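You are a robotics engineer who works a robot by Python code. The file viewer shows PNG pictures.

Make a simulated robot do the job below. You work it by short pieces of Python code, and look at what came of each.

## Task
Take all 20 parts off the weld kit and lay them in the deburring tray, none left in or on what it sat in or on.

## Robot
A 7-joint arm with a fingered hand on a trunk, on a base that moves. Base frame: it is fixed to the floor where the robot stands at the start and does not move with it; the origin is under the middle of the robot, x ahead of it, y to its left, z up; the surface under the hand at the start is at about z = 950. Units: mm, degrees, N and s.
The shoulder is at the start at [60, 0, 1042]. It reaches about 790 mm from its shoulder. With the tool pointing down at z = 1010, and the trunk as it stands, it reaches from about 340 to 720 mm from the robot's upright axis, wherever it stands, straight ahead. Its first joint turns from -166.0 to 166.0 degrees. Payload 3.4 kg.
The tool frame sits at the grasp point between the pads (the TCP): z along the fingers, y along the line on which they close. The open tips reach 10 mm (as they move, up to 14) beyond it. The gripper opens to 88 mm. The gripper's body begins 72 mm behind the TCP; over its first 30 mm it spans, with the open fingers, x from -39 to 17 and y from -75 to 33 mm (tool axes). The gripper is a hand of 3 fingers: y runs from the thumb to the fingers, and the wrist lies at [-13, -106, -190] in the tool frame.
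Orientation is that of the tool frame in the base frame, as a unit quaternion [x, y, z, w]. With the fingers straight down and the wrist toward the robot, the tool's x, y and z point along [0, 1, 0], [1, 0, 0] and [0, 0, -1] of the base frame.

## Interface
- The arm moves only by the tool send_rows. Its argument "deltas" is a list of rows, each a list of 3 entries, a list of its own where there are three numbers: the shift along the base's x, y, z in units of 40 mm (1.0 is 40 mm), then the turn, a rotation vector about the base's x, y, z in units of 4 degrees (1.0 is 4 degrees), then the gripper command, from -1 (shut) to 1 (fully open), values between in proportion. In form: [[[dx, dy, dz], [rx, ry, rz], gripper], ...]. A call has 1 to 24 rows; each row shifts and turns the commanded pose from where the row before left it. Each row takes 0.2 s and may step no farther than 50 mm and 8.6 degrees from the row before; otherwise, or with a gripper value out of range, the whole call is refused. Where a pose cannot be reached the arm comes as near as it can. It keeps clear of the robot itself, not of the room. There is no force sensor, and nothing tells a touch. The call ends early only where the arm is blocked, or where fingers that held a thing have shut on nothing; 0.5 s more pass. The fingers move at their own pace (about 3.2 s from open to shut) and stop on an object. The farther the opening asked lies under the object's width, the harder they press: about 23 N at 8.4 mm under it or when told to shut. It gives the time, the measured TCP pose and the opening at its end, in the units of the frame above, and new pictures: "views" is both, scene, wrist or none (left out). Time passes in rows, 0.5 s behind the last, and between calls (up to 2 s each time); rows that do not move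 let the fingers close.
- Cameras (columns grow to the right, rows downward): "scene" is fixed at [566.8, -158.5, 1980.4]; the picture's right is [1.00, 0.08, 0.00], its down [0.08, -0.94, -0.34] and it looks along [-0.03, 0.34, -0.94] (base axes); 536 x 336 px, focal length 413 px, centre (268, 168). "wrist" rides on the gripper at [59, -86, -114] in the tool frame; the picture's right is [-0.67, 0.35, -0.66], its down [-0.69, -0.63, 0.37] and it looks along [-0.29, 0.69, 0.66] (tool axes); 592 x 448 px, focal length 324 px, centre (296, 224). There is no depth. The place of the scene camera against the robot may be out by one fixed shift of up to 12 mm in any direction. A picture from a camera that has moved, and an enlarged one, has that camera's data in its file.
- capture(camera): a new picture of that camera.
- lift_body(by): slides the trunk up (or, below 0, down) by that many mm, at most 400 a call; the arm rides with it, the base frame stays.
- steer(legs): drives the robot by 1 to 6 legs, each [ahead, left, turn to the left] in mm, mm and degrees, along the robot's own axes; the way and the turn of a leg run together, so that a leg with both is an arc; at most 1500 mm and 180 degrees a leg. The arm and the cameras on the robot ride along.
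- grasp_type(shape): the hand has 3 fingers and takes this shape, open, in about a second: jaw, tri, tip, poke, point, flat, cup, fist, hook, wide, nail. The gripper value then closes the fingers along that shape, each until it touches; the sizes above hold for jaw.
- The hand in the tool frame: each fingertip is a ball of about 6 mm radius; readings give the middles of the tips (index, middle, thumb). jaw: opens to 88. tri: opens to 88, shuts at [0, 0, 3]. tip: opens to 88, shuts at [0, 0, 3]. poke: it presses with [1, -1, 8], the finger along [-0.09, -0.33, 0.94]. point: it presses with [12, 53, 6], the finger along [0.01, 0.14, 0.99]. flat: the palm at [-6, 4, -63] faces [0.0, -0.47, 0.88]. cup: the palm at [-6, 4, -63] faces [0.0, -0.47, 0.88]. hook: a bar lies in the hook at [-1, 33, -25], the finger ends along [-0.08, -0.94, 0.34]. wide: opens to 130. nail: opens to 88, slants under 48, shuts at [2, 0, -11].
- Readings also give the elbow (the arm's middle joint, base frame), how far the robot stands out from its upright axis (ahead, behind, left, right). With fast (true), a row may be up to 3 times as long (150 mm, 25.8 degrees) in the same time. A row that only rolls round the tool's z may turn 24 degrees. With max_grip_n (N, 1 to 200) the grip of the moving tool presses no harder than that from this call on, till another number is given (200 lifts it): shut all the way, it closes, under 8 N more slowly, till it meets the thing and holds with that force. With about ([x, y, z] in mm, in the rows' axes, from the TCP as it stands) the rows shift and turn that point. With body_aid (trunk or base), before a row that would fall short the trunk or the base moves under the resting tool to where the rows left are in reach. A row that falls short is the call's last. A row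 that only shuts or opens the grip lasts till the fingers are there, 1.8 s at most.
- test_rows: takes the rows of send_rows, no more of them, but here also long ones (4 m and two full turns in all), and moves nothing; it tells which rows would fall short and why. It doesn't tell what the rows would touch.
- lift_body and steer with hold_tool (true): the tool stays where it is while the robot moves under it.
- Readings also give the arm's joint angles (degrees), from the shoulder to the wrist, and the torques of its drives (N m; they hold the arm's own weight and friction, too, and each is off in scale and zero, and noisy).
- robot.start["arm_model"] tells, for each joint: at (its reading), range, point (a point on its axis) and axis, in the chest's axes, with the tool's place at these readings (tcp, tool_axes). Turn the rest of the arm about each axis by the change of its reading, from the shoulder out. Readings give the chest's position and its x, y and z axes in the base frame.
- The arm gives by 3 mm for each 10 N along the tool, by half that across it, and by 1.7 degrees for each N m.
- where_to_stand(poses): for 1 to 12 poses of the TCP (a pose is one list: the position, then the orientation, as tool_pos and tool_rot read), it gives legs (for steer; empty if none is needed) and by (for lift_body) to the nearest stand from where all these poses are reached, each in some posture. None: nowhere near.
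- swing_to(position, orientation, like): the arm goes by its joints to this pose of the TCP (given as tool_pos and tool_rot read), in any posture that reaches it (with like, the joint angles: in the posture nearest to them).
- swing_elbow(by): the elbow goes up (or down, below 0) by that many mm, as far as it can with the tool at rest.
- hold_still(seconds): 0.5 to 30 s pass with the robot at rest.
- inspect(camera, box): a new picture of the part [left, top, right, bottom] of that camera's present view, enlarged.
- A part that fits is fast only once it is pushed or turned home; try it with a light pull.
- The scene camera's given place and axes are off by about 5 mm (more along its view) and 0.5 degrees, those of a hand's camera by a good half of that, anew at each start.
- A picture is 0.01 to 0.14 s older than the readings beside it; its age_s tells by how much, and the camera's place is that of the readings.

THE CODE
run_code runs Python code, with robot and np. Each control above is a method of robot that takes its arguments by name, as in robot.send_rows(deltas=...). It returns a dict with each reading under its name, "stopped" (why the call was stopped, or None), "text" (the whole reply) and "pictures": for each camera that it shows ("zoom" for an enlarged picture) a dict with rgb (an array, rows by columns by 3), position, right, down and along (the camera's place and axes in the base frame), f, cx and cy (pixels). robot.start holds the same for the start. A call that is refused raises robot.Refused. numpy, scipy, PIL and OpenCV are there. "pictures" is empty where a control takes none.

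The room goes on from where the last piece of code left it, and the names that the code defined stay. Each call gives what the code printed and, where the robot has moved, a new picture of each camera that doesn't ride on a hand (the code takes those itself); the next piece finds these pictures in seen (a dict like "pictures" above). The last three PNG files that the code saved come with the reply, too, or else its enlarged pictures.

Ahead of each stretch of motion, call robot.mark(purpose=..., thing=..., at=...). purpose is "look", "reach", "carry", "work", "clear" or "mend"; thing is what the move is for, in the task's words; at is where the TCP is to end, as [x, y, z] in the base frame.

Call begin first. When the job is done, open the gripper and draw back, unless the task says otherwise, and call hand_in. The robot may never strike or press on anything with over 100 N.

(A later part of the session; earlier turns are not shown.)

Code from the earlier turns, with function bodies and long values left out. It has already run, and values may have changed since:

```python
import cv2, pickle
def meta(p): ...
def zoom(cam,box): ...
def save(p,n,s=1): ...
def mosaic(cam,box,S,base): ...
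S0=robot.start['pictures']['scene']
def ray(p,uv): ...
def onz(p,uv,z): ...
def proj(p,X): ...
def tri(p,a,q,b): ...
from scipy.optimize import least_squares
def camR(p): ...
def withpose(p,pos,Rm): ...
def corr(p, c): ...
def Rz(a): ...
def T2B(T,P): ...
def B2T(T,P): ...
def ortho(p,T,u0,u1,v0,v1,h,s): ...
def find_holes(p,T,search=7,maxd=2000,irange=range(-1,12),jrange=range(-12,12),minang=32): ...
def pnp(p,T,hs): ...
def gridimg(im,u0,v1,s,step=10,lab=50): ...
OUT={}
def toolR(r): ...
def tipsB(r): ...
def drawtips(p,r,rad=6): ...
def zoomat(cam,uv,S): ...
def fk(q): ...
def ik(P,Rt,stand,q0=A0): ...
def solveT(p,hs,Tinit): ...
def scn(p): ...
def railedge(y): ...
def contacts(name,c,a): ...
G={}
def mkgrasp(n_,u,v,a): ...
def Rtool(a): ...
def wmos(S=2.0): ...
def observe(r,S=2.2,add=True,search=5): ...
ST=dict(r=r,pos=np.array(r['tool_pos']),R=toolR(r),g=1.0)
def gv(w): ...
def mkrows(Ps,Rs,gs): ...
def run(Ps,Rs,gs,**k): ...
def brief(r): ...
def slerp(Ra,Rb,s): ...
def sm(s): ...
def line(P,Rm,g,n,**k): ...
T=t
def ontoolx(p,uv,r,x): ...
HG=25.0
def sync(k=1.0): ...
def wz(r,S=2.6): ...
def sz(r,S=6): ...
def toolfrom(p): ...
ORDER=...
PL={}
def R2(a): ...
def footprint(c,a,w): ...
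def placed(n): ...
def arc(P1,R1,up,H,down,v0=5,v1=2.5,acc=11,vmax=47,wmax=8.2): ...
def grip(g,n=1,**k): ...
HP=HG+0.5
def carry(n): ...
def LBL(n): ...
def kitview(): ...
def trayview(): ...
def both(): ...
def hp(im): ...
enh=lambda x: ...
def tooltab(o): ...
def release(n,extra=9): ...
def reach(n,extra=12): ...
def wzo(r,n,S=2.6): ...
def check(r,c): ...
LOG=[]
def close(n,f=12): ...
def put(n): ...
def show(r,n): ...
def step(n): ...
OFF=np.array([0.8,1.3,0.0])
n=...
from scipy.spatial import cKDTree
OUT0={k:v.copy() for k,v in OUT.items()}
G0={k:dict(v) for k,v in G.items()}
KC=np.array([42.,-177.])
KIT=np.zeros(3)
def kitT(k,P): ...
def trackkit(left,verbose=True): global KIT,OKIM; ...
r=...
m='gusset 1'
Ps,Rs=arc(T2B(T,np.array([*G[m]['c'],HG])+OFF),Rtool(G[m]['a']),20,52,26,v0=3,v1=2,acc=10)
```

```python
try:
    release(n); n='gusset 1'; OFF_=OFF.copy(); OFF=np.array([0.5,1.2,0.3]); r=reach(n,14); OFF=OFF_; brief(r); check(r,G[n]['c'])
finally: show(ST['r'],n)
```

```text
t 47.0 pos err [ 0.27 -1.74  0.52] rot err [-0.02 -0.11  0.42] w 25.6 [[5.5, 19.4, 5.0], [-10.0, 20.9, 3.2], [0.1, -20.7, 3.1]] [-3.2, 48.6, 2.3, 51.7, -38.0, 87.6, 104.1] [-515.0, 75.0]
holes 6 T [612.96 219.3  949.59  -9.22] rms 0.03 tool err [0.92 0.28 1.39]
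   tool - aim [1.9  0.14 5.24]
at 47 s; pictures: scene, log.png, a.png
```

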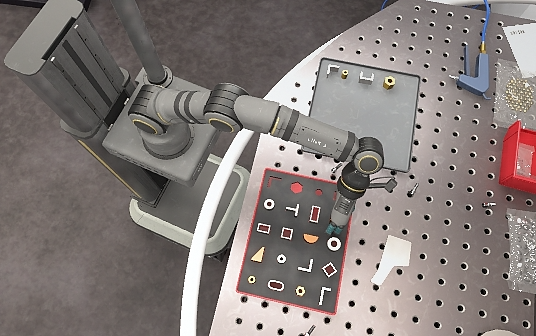

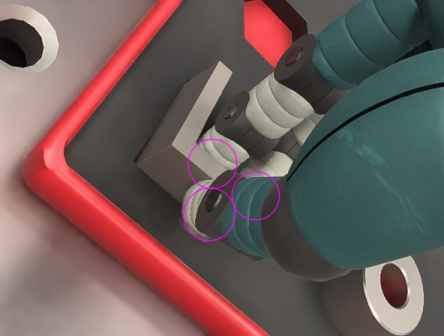

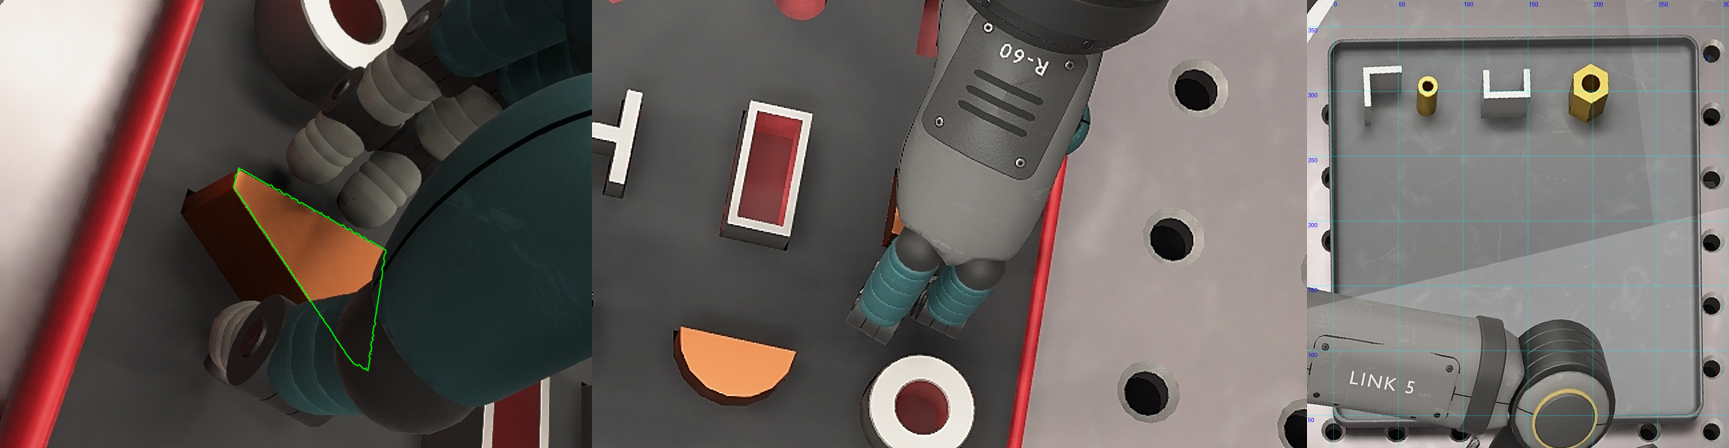

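```python
try: r=close(n,10)
finally: save(np.hstack([wzo(ST['r'],n),sz(ST['r'])]),'a.png')
Ps,Rs=arc(T2B(T,[*PL[n]['c'],HP]),Rtool(PL[n]['a']),22,58,22,v0=1.5,v1=1.5,acc=8); print(len(Ps))
print(robot.test_rows(deltas=mkrows(Ps,Rs,[-1]*len(Ps)))['text'])
```

```text
gusset 1 closed 10.1 of 15.4 [[5.2, 10.0, 2.5], [-9.9, 12.7, 3.3], [0.0, -12.1, 3.3]]
21
every row is in reach
fingertips at the last pose, as now bent (base frame): [[873.0, 441.0, 973.0], [875.0, 426.0, 973.0], [852.0, 439.0, 973.0]]
at 48 s; pictures: scene, a.png
```

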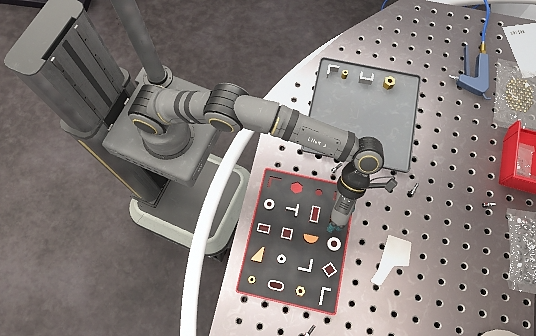

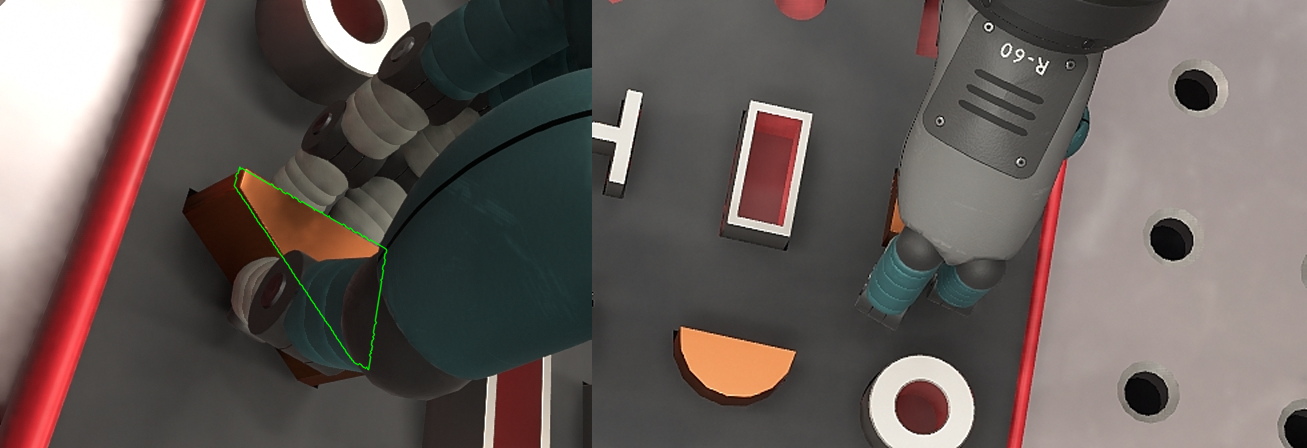

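```python
try:
    r=carry(n); brief(r)
finally:
    save(np.hstack([wz(ST['r']),sz(ST['r'])]),'a.png')
trackkit(ORDER[5:])
```

```text
t 52.9 pos err [-1.46 -1.45  1.42] rot err [ 0.31 -0.19  0.32] w 9.8 [[5.9, 8.2, 2.4], [-9.9, 12.7, 3.3], [0.3, -12.0, 1.8]] [-19.9, 51.1, 26.6, 51.2, -43.0, 50.3, 39.3] [-515.0, 75.0]
kit [-0.   -0.06 -0.  ] misfit {'half round': 0.5}
at 53 s; pictures: scene, a.png
```

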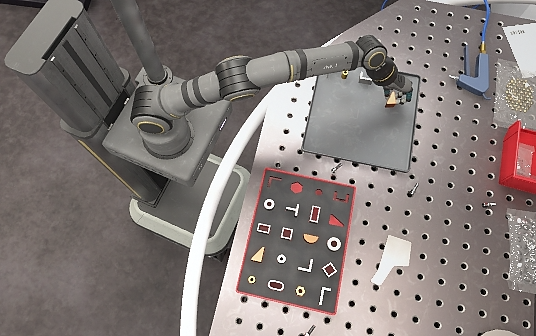

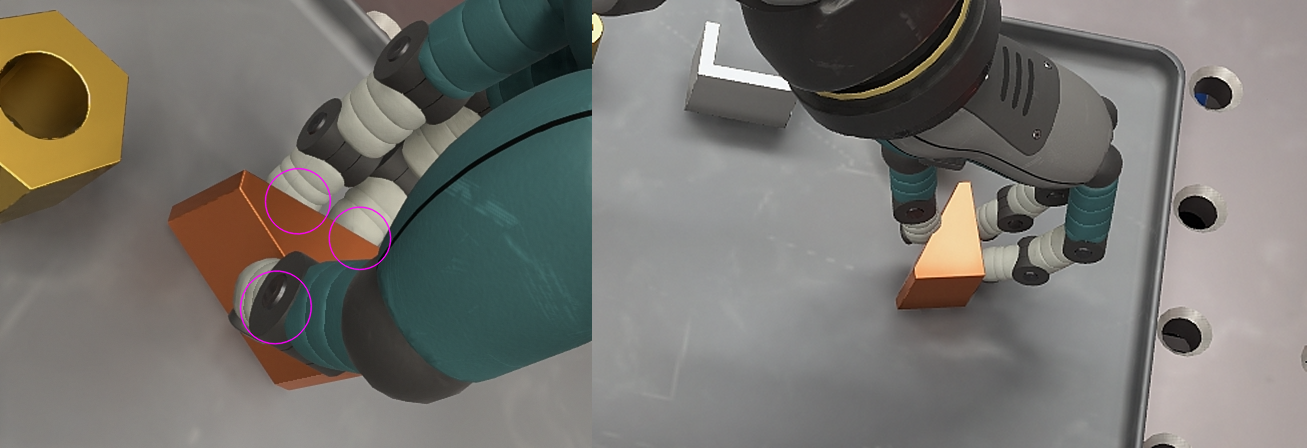

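```python
FORCE={'brass bush 2':8,'bush 20':8,'small hex nut':8,'ring 32':12}
def step(n):
    close(n,FORCE.get(n,10)); put(n); i=ORDER.index(n); m=ORDER[i+1]
    if len(ORDER)-i>3:
        k=trackkit(ORDER[i+1:]); assert np.abs(k).max()<3
    r=reach(m,EXTRA.get(m,13)); print('at',m); brief(r); return m
EXTRA={'ring 32':11}
try:
    release(n); n='long tube'; r=reach(n,13); brief(r); LOG.append(wzo(r,n))
    n=step(n); check(ST['r'],G[n]['c'])
finally: show(ST['r'],n)
```

```text
t 57.6 pos err [-0.43 -2.   -0.68] rot err [ 0.32 -0.02  0.32] w 30.2 [[5.2, 21.4, 2.6], [-10.0, 22.2, 4.0], [-0.3, -22.9, 2.9]] [57.3, 21.0, 48.8, 103.7, 0.1, 28.2, -26.2] [-515.0, 75.0]
long tube closed 16.1 of 19.4 [[5.5, 13.2, 3.3], [-8.9, 13.5, 3.0], [-0.4, -15.1, 1.5]]
  set down 63.0 15.7 [-2.09  1.18 -0.08] [-13.4, 37.9, 32.5, 75.2, -49.6, 44.9, 51.6]
kit [-0.   -0.06 -0.  ] misfit {'half round': 0.5}
at tee
t 68.0 pos err [-0.72  0.64  0.72] rot err [ 0.31 -0.19  0.32] w 41.0 [[5.0, 26.6, 2.8], [-9.5, 26.7, 2.7], [0.2, -28.4, 1.7]] [53.0, 5.2, 34.2, 117.1, 31.7, 29.9, -54.3] [-515.0, 75.0]
holes 7 T [614.04 219.03 951.03  -9.02] rms 0.42 tool err [-0.59  0.44 -0.05]
   tool - aim [-0.78  0.14  0.83]
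at 68 s; pictures: scene, log.png, a.png
```

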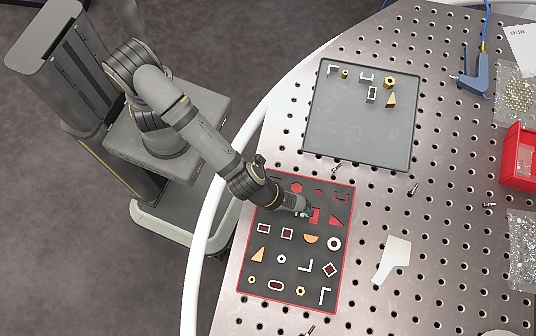

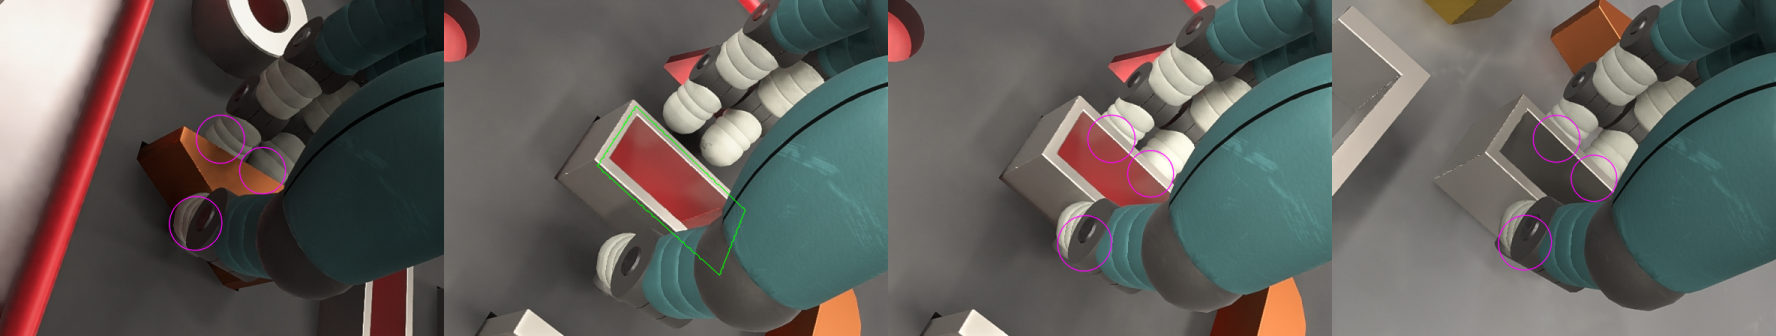

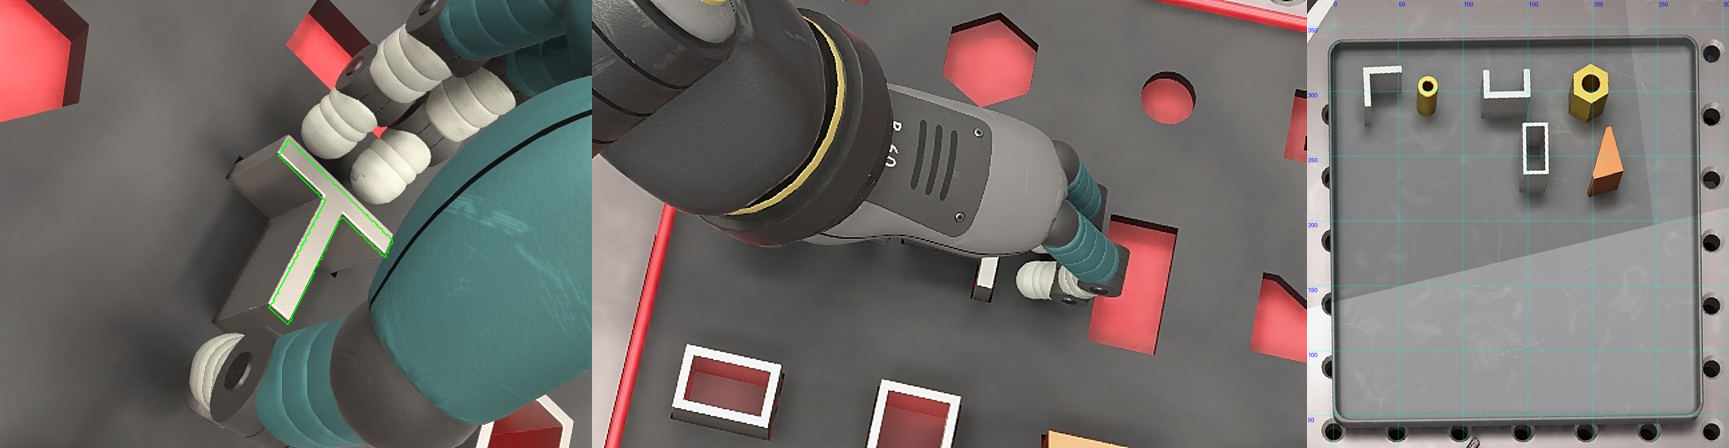

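```python
mkgrasp('ring 32',129.5,-176.6,-35); G0['ring 32']=dict(G['ring 32']); EXTRA={}
f=footprint(G['ring 32']['c'],G['ring 32']['a'],G['ring 32']['w']+13); print(min(np.linalg.norm(OUT[m]-c_,axis=1).min()-rr for m in ORDER[9:] for c_,rr in f))
try:
    n=step(n); LOG.append(wzo(ST['r'],n)); n=step(n)
finally: show(ST['r'],n)
```

```text
ring 32 [ 130.2  -175.14] -34.15 [ 20.77  20.53 -21.25] 29.9 [-17.35  13.99 -15.35  15.79]
10.196272863615498
tee closed 27.2 of 29.6 [[4.7, 18.7, 2.9], [-10.2, 19.0, 3.5], [0.3, -18.8, 1.5]]
  set down 73.3 25.9 [-2.47 -0.63 -1.38] [-1.3, 29.3, 46.7, 93.2, -58.1, 43.9, 63.3]
kit [-0.   -0.06 -0.01] misfit {'half round': 0.5}
at bush 26
t 78.9 pos err [-2.71 -0.74 -0.78] rot err [0.41 0.02 0.14] w 37.2 [[4.3, 24.2, 3.4], [-9.5, 24.6, 3.8], [-0.2, -24.0, 3.2]] [31.0, -8.5, 8.0, 131.2, 35.3, 27.1, -50.9] [-515.0, 75.0]
bush 26 closed 19.8 of 23.7 [[4.8, 13.2, 1.9], [-9.4, 15.6, 3.2], [-0.4, -15.8, 2.0]]
  set down 84.7 20.1 [-1.9   0.29  0.42] [79.5, -25.4, 111.3, 108.1, 12.7, 28.6, 21.1]
kit [-0.   -0.06 -0.01] misfit {'half round': 0.5}
at ring 32
t 90.1 pos err [-2.28 -0.87  0.62] rot err [-0.06 -0.15  0.36] w 41.7 [[4.8, 26.0, 2.9], [-10.2, 28.2, 3.0], [0.0, -28.1, 2.7]] [150.0, -41.8, 119.4, 85.9, 47.6, 38.0, -16.8] [-515.0, 75.0]
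at 90 s; pictures: scene, log.png, a.png
```

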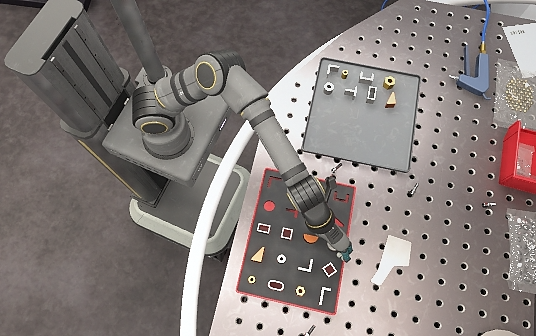

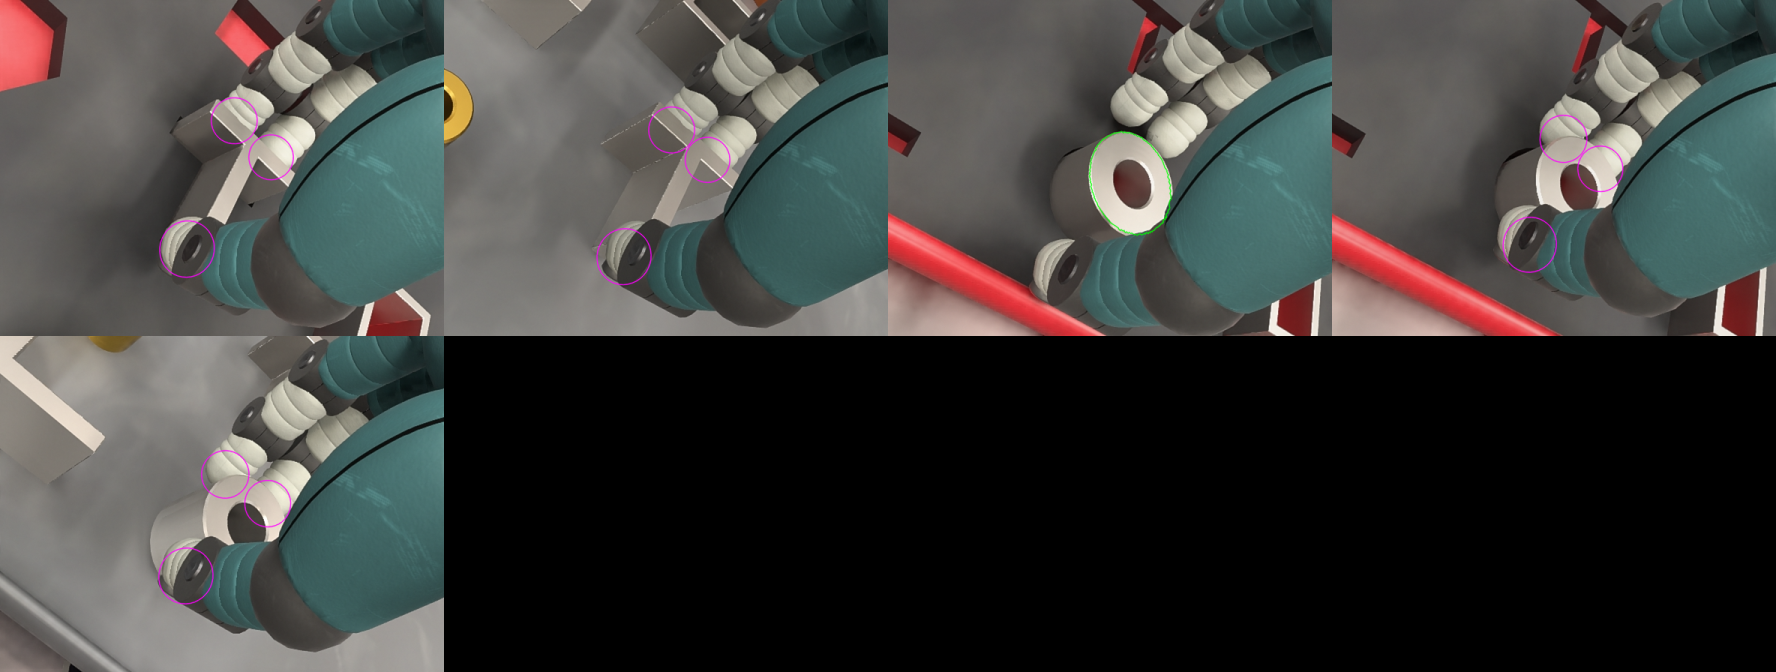

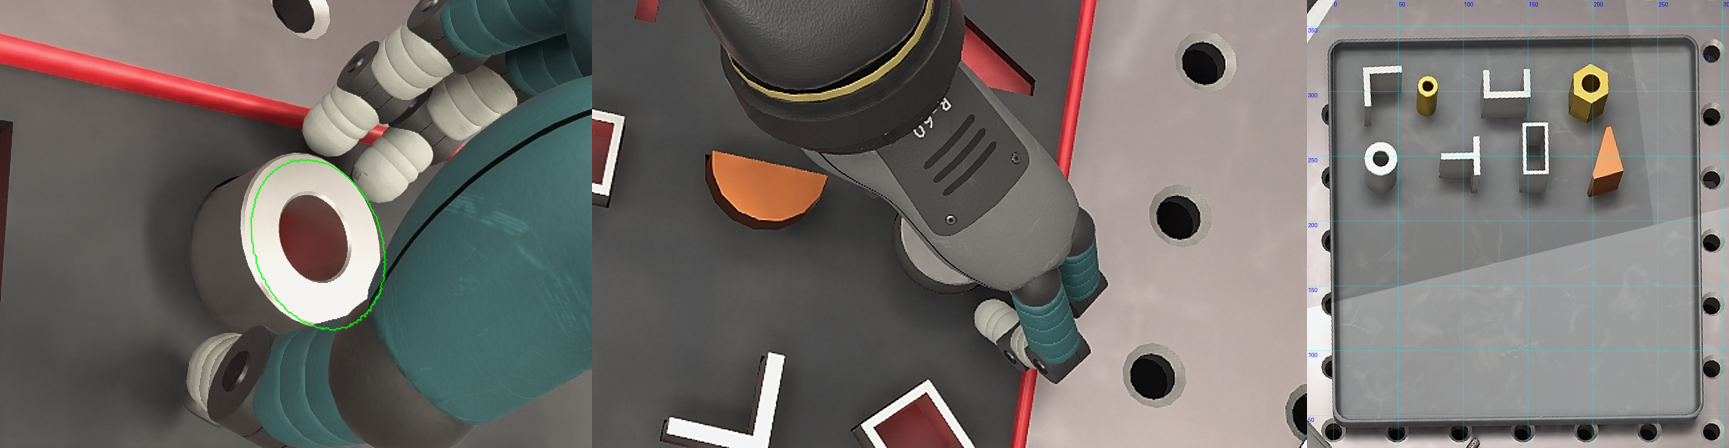

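```python
r=ST['r']; print(r['text']); check(r,G[n]['c'])
def testseq(seq):
    Ps=[];Rs=[]
    for kind,m in seq:
        d=PL[m] if kind=='p' else G[m]; Ps.append(T2B(T,[*d['c'],HG+20])); Rs.append(Rtool(d['a']))
    x=robot.test_rows(deltas=mkrows(Ps,Rs,[-1]*len(Ps))); print({k:v for k,v in x.items() if k!='pictures'})
i=ORDER.index(n); seq=[('p',n)]
for m in ORDER[i+1:i+5]: seq+=[('g',m),('p',m)]
testseq(seq)
seq=[('p',n)]
for m in ['angle 3','gusset 2','oval tube','brass bush 2']: seq+=[('g',m),('p',m)]
testseq(seq)
```

```text
t: 90.1
tool_pos: [713.0, 25.9, 976.6]
tool_rot: [0.917, 0.398, 0.001, 0.001]
width: 41.7
shape: jaw
fingertips: [[4.8, 26.0, 2.9], [-10.2, 28.2, 3.0], [0.0, -28.1, 2.7]]
joint angles: [150.0, -41.8, 119.4, 85.9, 47.6, 38.0, -16.8]
joint torques: [-0.11, 9.95, -3.38, -3.95, 0.12, -0.47, 0.05]
elbow: [427.7, 321.2, 1223.0]
joints allow a turn about the tool's z of: [80.0, -50.0]
trunk travel left (down, up): [-515.0, 75.0]
robot x, y, heading: [183.0, 339.3, -18.9]
stands out: [653.0, 267.0, 268.0, 269.0]
chest position: [184.7, 336.9, 1041.6]
chest axes: [[0.9446, -0.3281, 0.0], [0.3281, 0.9446, -0.0005], [0.0002, 0.0005, 1.0]]
holes 9 T [614.63 220.29 950.5   -9.18] rms 0.12 tool err [-0.74 -1.06  0.49]
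   tool - aim [-2.22 -0.67  0.04]
{'stopped': None, 'text': 'every row is in reach\nfingertips at the last pose, as now bent (base frame): [[886.0, 332.0, 993.0], [885.0, 317.0, 993.0], [831.0, 335.0, 994.0]]', 'every row is in reach': '', 'fingertips at the last pose, as now bent (base frame)': [[886.0, 332.0, 993.0], [885.0, 317.0, 993.0], [831.0, 335.0, 994.0]]}
{'stopped': None, 'text': 'would fall short: row 2, 3 (row 2: joint 1 at its end (1 is at the shoulder); short by 95.0 mm and 0.0 degrees; another posture of the arm reaches the last pose; with body_aid the robot looks for a place from which the rows are in reach)\nfingertips at the last pose, as now bent (base frame): [[689.0, 308.0, 993.0], [688.0, 293.0, 993.0], [634.0, 311.0, 994.0]]', 'would fall short': 'row 2, 3 (row 2: joint 1 at its end (1 is at the shoulder); short by 95.0 mm and 0.0 degrees; another posture of the arm reaches the last pose; with body_aid the robot looks for a place from which the rows are in reach)', 'fingertips at the last pose, as now bent (base frame)': [[689.0, 308.0, 993.0], [688.0, 293.0, 993.0], [634.0, 311.0, 994.0]]}
at 90 s; pictures: scene, 304_zoom.png, 305_zoom.png, 306_zoom.png
```

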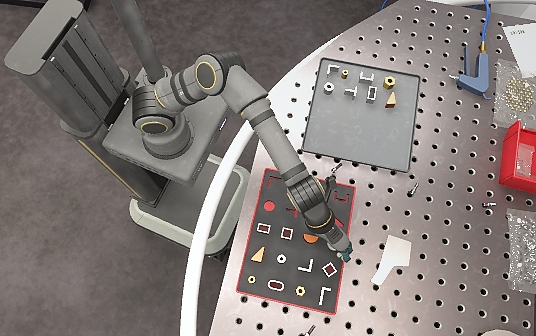

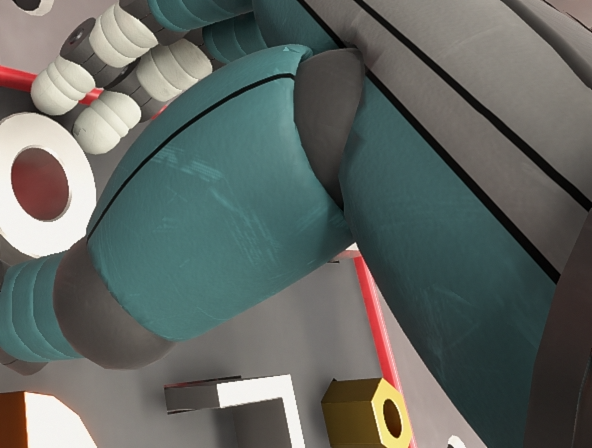

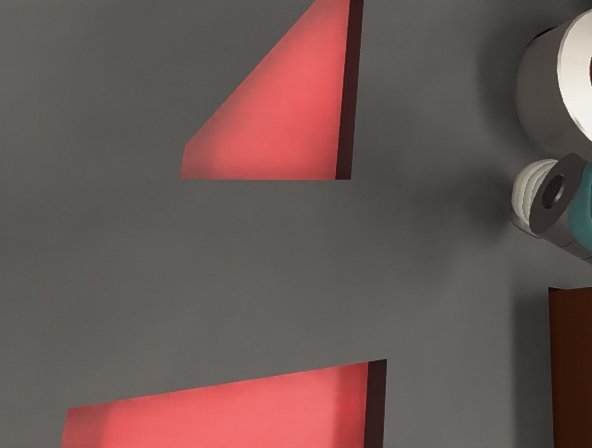

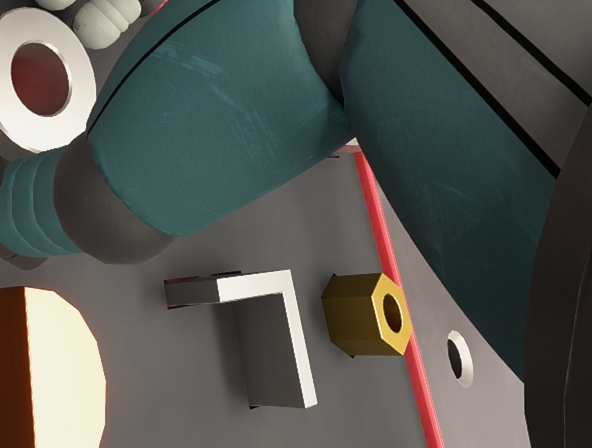

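```python
OFF=np.array([2.0,1.4,0.0])
_run=run
def run(Ps,Rs,gs,**k):
    if len(Ps)>3:
        x=robot.test_rows(deltas=mkrows(Ps,Rs,gs))
        if 'every row is in reach' not in x: raise RuntimeError(x['text'])
    return _run(Ps,Rs,gs,**k)
try:
    n=step(n); print(ST['r']['elbow'])
finally: show(ST['r'],n)
```

```text
ring 32 closed 26.5 of 29.9 [[5.3, 19.5, 3.0], [-9.1, 20.2, 3.1], [0.4, -18.3, 1.3]]
  set down 95.5 26.8 [-1.63  0.2  -0.58] [126.1, -55.0, 124.5, 59.5, 45.0, 46.8, -3.3]
kit [-0.   -0.07 -0.01] misfit {'half round': 0.5}
at half round
t 100.7 pos err [-0.71 -1.18  0.22] rot err [-0.15 -0.45  0.18] w 28.9 [[4.7, 20.3, 2.9], [-8.8, 20.5, 2.1], [0.3, -20.9, 3.3]] [135.9, -61.7, 95.9, 83.8, 34.4, 60.9, 49.3] [-515.0, 75.0]
[464.6, 384.1, 1161.9]
at 101 s; pictures: scene, log.png, a.png
```

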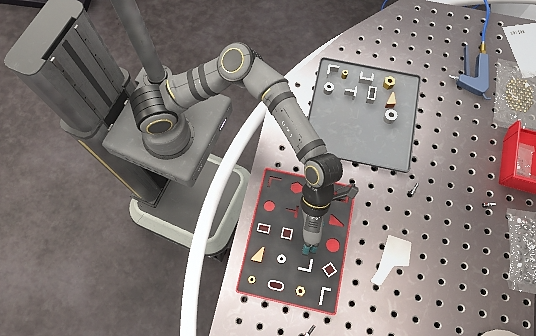

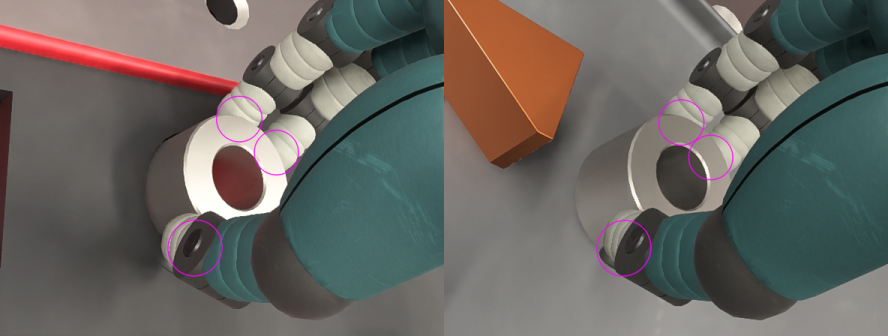

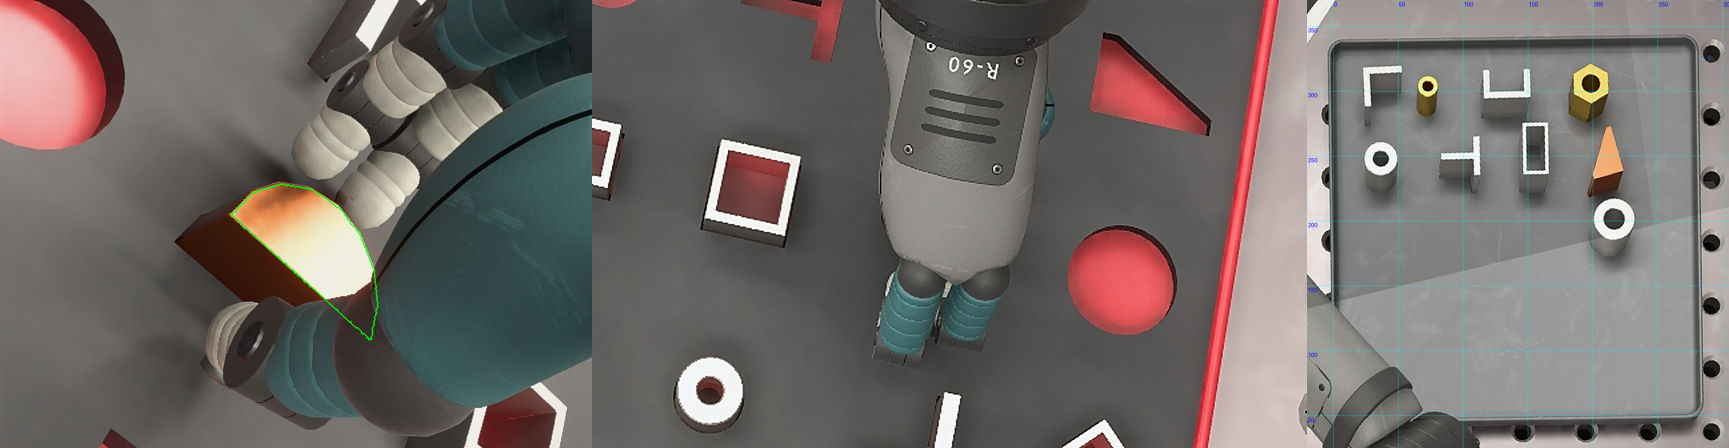

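```python
try:
    n=step(n); print(ST['r']['elbow']); LOG.append(wzo(ST['r'],n)); n=step(n); print(ST['r']['elbow'])
finally: show(ST['r'],n)
```

```text
half round closed 12.8 of 16.4 [[4.1, 13.0, 3.1], [-9.8, 13.4, 3.8], [-0.8, -11.8, 2.3]]
  set down 107.0 13.0 [-2.54  0.02 -0.28] [112.3, -43.2, 121.2, 82.4, 41.9, 38.6, -7.2]
kit [-0.05 -0.02  0.01] misfit {}
at square tube
t 112.8 pos err [-2.62 -0.68  0.02] rot err [0.25 0.06 0.23] w 36.7 [[5.0, 24.1, 3.0], [-8.9, 25.5, 3.4], [1.0, -24.5, 2.8]] [151.5, -23.6, 114.1, 108.2, 65.4, 50.3, -80.9] [-515.0, 75.0]
[363.0, 305.4, 1274.6]
square tube closed 21.1 of 24.6 [[5.5, 14.6, 4.0], [-9.2, 14.8, 3.1], [-0.1, -17.5, 2.0]]
  set down 119.0 21.1 [-2.51  1.39 -1.08] [93.0, -43.5, 103.5, 98.5, 53.9, 38.6, -15.8]
kit [-0.06 -0.02  0.02] misfit {}
at rect tube
t 124.7 pos err [-3.58  0.87 -1.08] rot err [0.25 0.06 0.39] w 41.8 [[3.9, 27.0, 3.4], [-8.4, 27.4, 2.6], [0.1, -28.8, 2.9]] [81.6, 3.6, 48.4, 119.3, 39.0, 37.5, -72.0] [-515.0, 75.0]
[258.5, 274.7, 1301.5]
at 125 s; pictures: scene, log.png, a.png
```

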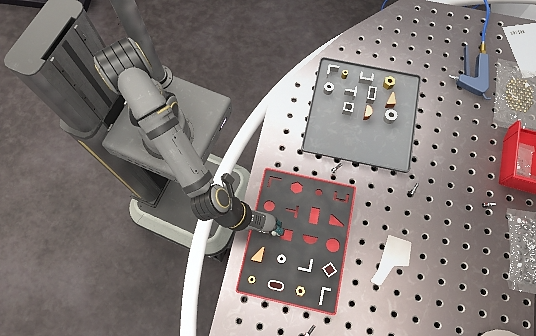

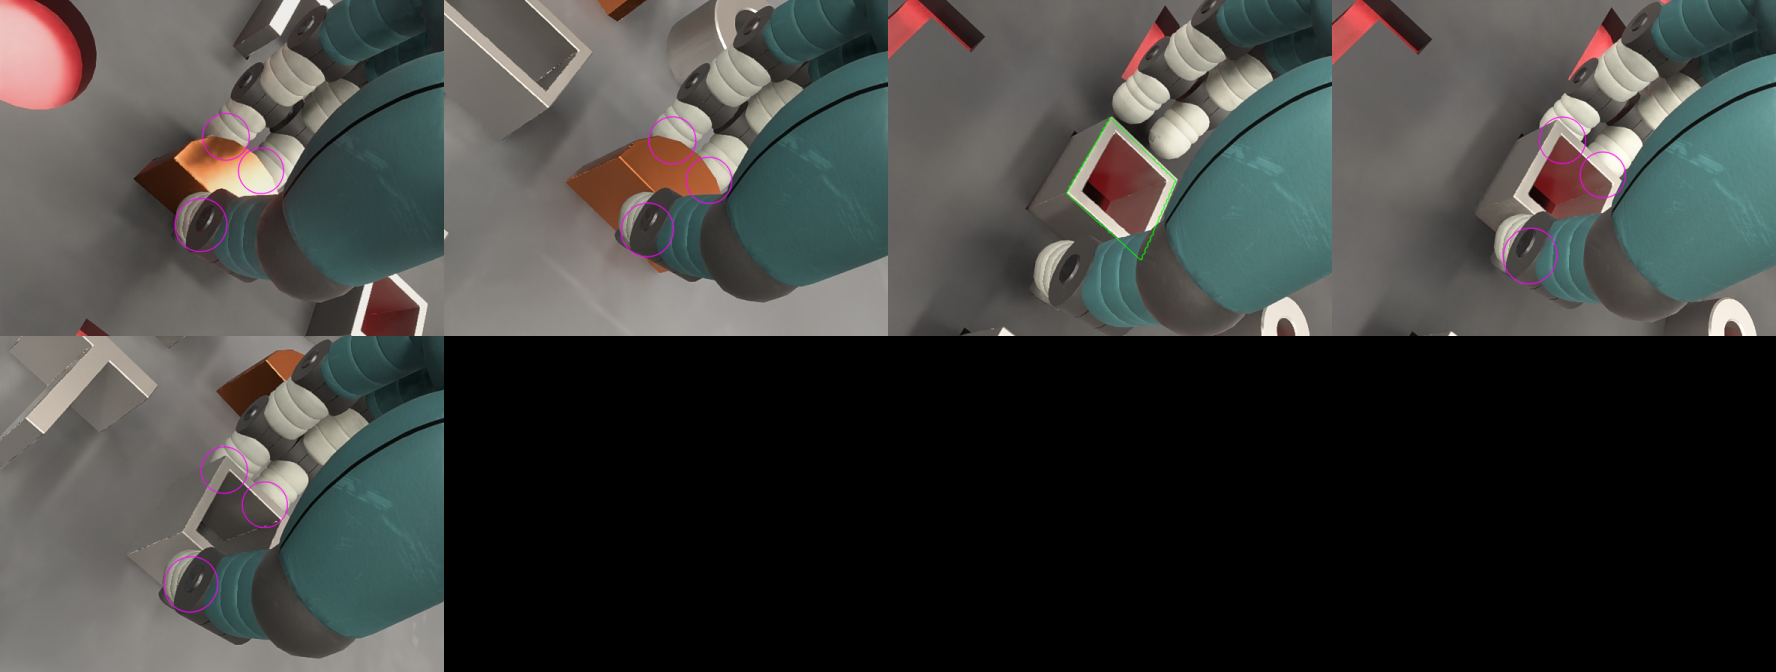

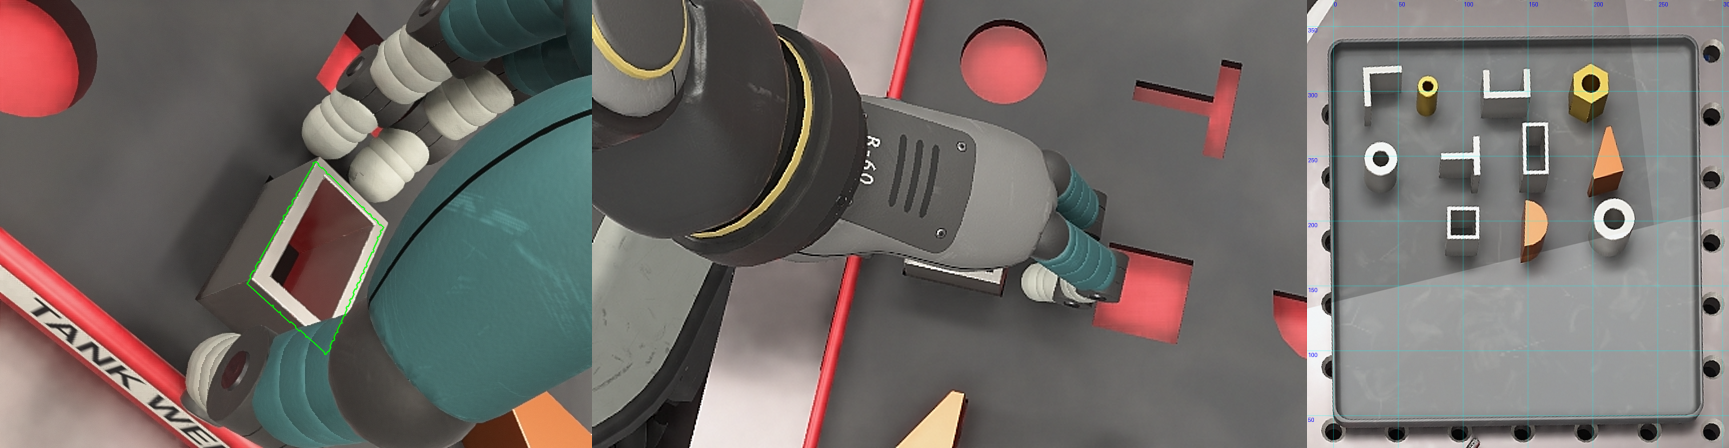

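```python
ERR=[np.array(x) for x in ([-2.54,0.02,-0.28],[-2.62,-0.68,0.02],[-2.51,1.39,-1.08],[-3.58,0.87,-1.08])]
def updoff():
    global OFF
    OFF=-np.mean(ERR[-5:],0)@Rz(T[3])*[1,1,0.5]+[0.3,0.9,-0.1]
def carry(n):
    P=T2B(T,np.array([*PL[n]['c'],HP])+OFF*[0.6,0,1]); robot.mark(purpose='carry',thing=LBL(n)+' to the deburring tray',at=P.tolist())
    Ps,Rs=arc(P,Rtool(PL[n]['a']),22,58,22,v0=1.5,v1=1.5,acc=8)
    assert len(Ps)<=24,len(Ps)
    return run(Ps,Rs,[-1]*len(Ps))
def step(n):
    close(n,FORCE.get(n,10)); r=put(n); ERR.append(np.array(r['tool_pos'])-ST['pos']); i=ORDER.index(n); m=ORDER[i+1]
    if len(ORDER)-i>3:
        k=trackkit(ORDER[i+1:]); assert np.abs(k).max()<3
    updoff(); r=reach(m,EXTRA.get(m,13)); print('at',m,OFF,r['elbow']); brief(r); ERR.append(np.array(r['tool_pos'])-ST['pos']); return m
updoff()
try:
    n=step(n); LOG.append(wzo(ST['r'],n)); n=step(n); check(ST['r'],G[n]['c'])
finally: show(ST['r'],n)
```

```text
rect tube closed 25.2 of 29.6 [[5.5, 17.7, 3.9], [-8.1, 18.7, 3.1], [0.6, -19.7, 2.5]]
  set down 130.5 25.1 [-2.93  1.7  -1.28] [74.4, -46.2, 88.3, 113.1, 61.1, 40.1, -20.8]
kit [-0.07 -0.01  0.02] misfit {}
at diamond tube [3.28 1.1  0.11] [467.3, 308.6, 1174.2]
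t 136.5 pos err [-2.08  0.83  0.11] rot err [ 0.25 -0.04  0.03] w 37.6 [[4.7, 25.5, 3.2], [-9.0, 25.3, 2.9], [0.3, -24.3, 3.2]] [155.6, -57.8, 106.0, 74.6, 62.7, 49.1, -13.0] [-515.0, 75.0]
diamond tube closed 20.5 of 24.5 [[4.5, 14.4, 2.9], [-9.3, 16.3, 2.8], [-0.1, -16.8, 2.8]]
  set down 141.6 20.3 [-2.09  0.22  0.31] [127.7, -59.2, 113.5, 61.5, 62.1, 50.7, -16.2]
kit [-0.08 -0.    0.02] misfit {}
at angle 2 [3.16 0.76 0.02] [478.0, 276.0, 1142.6]
t 146.6 pos err [-5.04 -1.37 -0.5 ] rot err [0.25 0.06 0.23] w 15.8 [[5.6, 14.1, 4.3], [-8.8, 14.5, 3.1], [-1.0, -15.1, 3.1]] [163.3, -66.3, 92.9, 79.7, 101.9, 81.7, -75.8] [-515.0, 75.0]
holes 9 T [615.31 218.45 951.04  -9.1 ] rms 0.36 tool err [-2.18  0.6  -0.06]
   tool - aim [-0.96 -1.55  0.1 ]
at 147 s; pictures: scene, log.png, a.png
```

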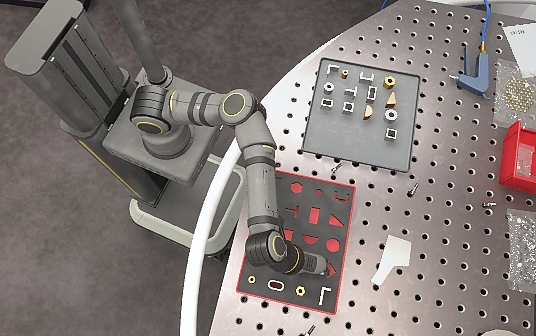

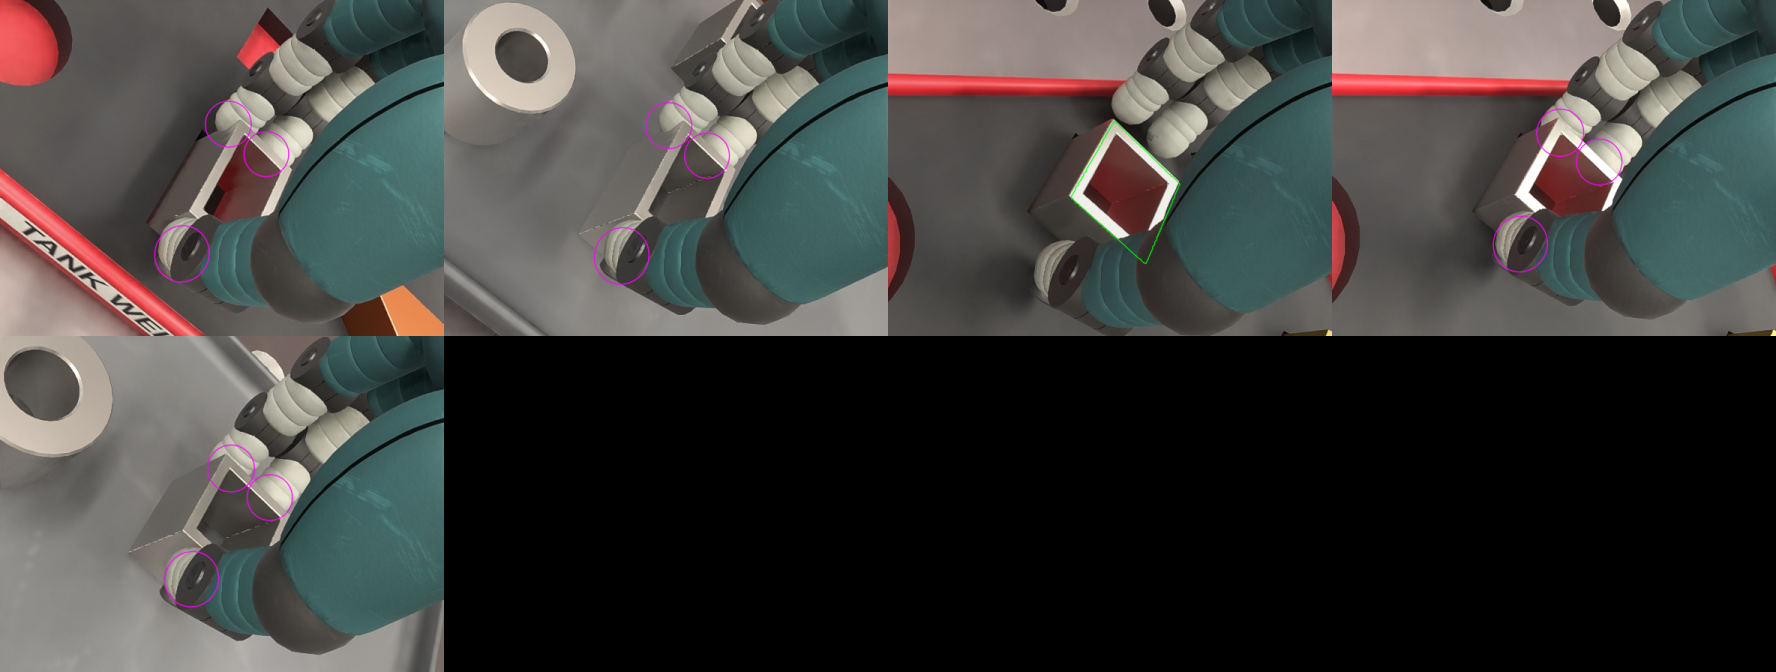

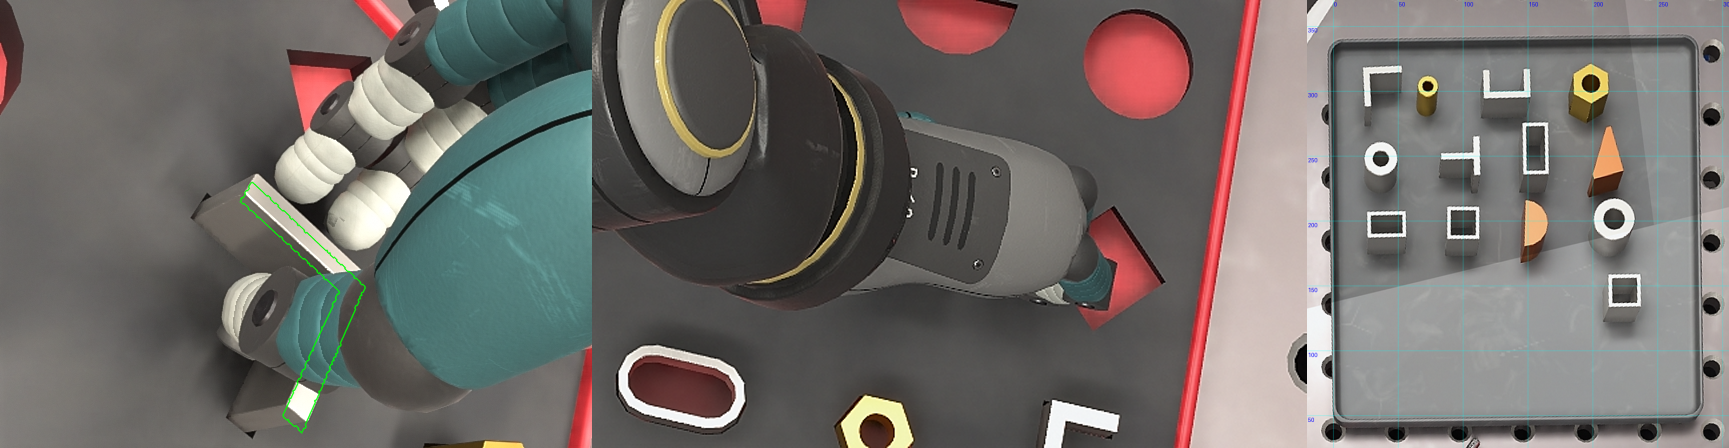

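```python
def testseq(seq):
    Ps=[];Rs=[]
    for kind,m in seq:
        d=PL[m] if kind=='p' else G[m]; Ps.append(T2B(T,[*d['c'],HG+40])); Rs.append(Rtool(d['a']))
    x=robot.test_rows(deltas=mkrows(Ps,Rs,[-1]*len(Ps))); print([m for k,m in seq],x['text'].split('\n')[0][:170])
def mk(pairs):
    s=[('p','angle 2')]
    for a,b in pairs: s+=[('g',a),('p',b)]
    return s
testseq(mk([(m,m) for m in ['bush 20','gusset 2','angle 3','small hex nut']]))
testseq(mk([('bush 20','bush 20'),('gusset 2','angle 3'),('angle 3','small hex nut'),('small hex nut','oval tube')]))
testseq(mk([('gusset 2','angle 3'),('angle 3','small hex nut'),('small hex nut','oval tube'),('oval tube','bush 20')]))
testseq(mk([('oval tube','bush 20'),('bush 20','gusset 2'),('gusset 2','angle 3'),('angle 3','small hex nut')]))
testseq(mk([('small hex nut','bush 20'),('brass bush 2','gusset 2')]))
```

```text
['angle 2', 'bush 20', 'bush 20', 'gusset 2', 'gusset 2', 'angle 3', 'angle 3', 'small hex nut', 'small hex nut'] would fall short: row 6, 7, 8 (row 6: joint 1 at its end (1 is at the shoulder); short by 79.0 mm and 0.0 degrees; another posture of the arm reaches the last pose; with 
['angle 2', 'bush 20', 'bush 20', 'gusset 2', 'angle 3', 'angle 3', 'small hex nut', 'small hex nut', 'oval tube'] would fall short: row 6, 7, 8 (row 6: joint 1 at its end (1 is at the shoulder); short by 105.0 mm and 0.0 degrees; another posture of the arm reaches the last pose; with
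['angle 2', 'gusset 2', 'angle 3', 'angle 3', 'small hex nut', 'small hex nut', 'oval tube', 'oval tube', 'bush 20'] would fall short: row 4, 5, 6 (row 4: joint 1 at its end (1 is at the shoulder); short by 106.0 mm and 0.0 degrees; another posture of the arm reaches the last pose; with
['angle 2', 'oval tube', 'bush 20', 'bush 20', 'gusset 2', 'gusset 2', 'angle 3', 'angle 3', 'small hex nut'] would fall short: row 8, 9 (row 8: joint 1 at its end (1 is at the shoulder); short by 103.0 mm and 0.0 degrees; another posture of the arm reaches the last pose; with bo
['angle 2', 'small hex nut', 'bush 20', 'brass bush 2', 'gusset 2'] would fall short: row 2 (row 2: joint 1 at its end (1 is at the shoulder); short by 10.0 mm and 1.0 degrees; another posture of the arm reaches the last pose; with body_a
at 147 s; pictures: scene
```

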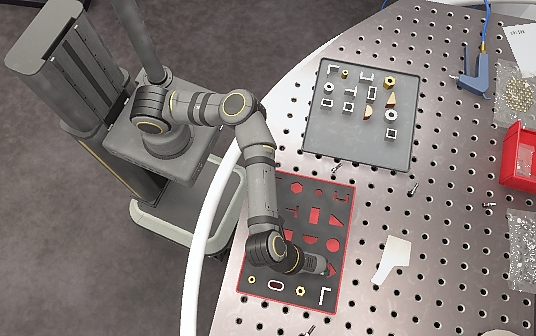

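```python
ERR[-1]=np.array([-3.8,-0.8,-0.3])
try:
    n=step(n); LOG.append(wzo(ST['r'],n))
finally: show(ST['r'],n)
```

```text
angle 2 closed 0.0 of 4.8 [[5.8, 3.6, 4.1], [-9.5, 6.3, 3.6], [0.3, -7.9, 3.0]]
  set down 151.7 0.0 [-3.82  1.63  0.5 ] [110.9, -67.7, 90.6, 82.4, 84.9, 59.1, -28.8]
kit [-0.08 -0.    0.01] misfit {}
at bush 20 [ 3.27  1.13 -0.1 ] [444.5, 324.9, 1208.8]
t 156.8 pos err [-4.62 -1.47  1.32] rot err [ 0.22 -0.14  0.42] w 29.7 [[4.6, 21.2, 3.4], [-10.5, 20.4, 3.2], [0.1, -21.9, 1.3]] [149.0, -49.6, 93.8, 103.7, 86.5, 61.9, -70.9] [-515.0, 75.0]
at 157 s; pictures: scene, log.png, a.png
```

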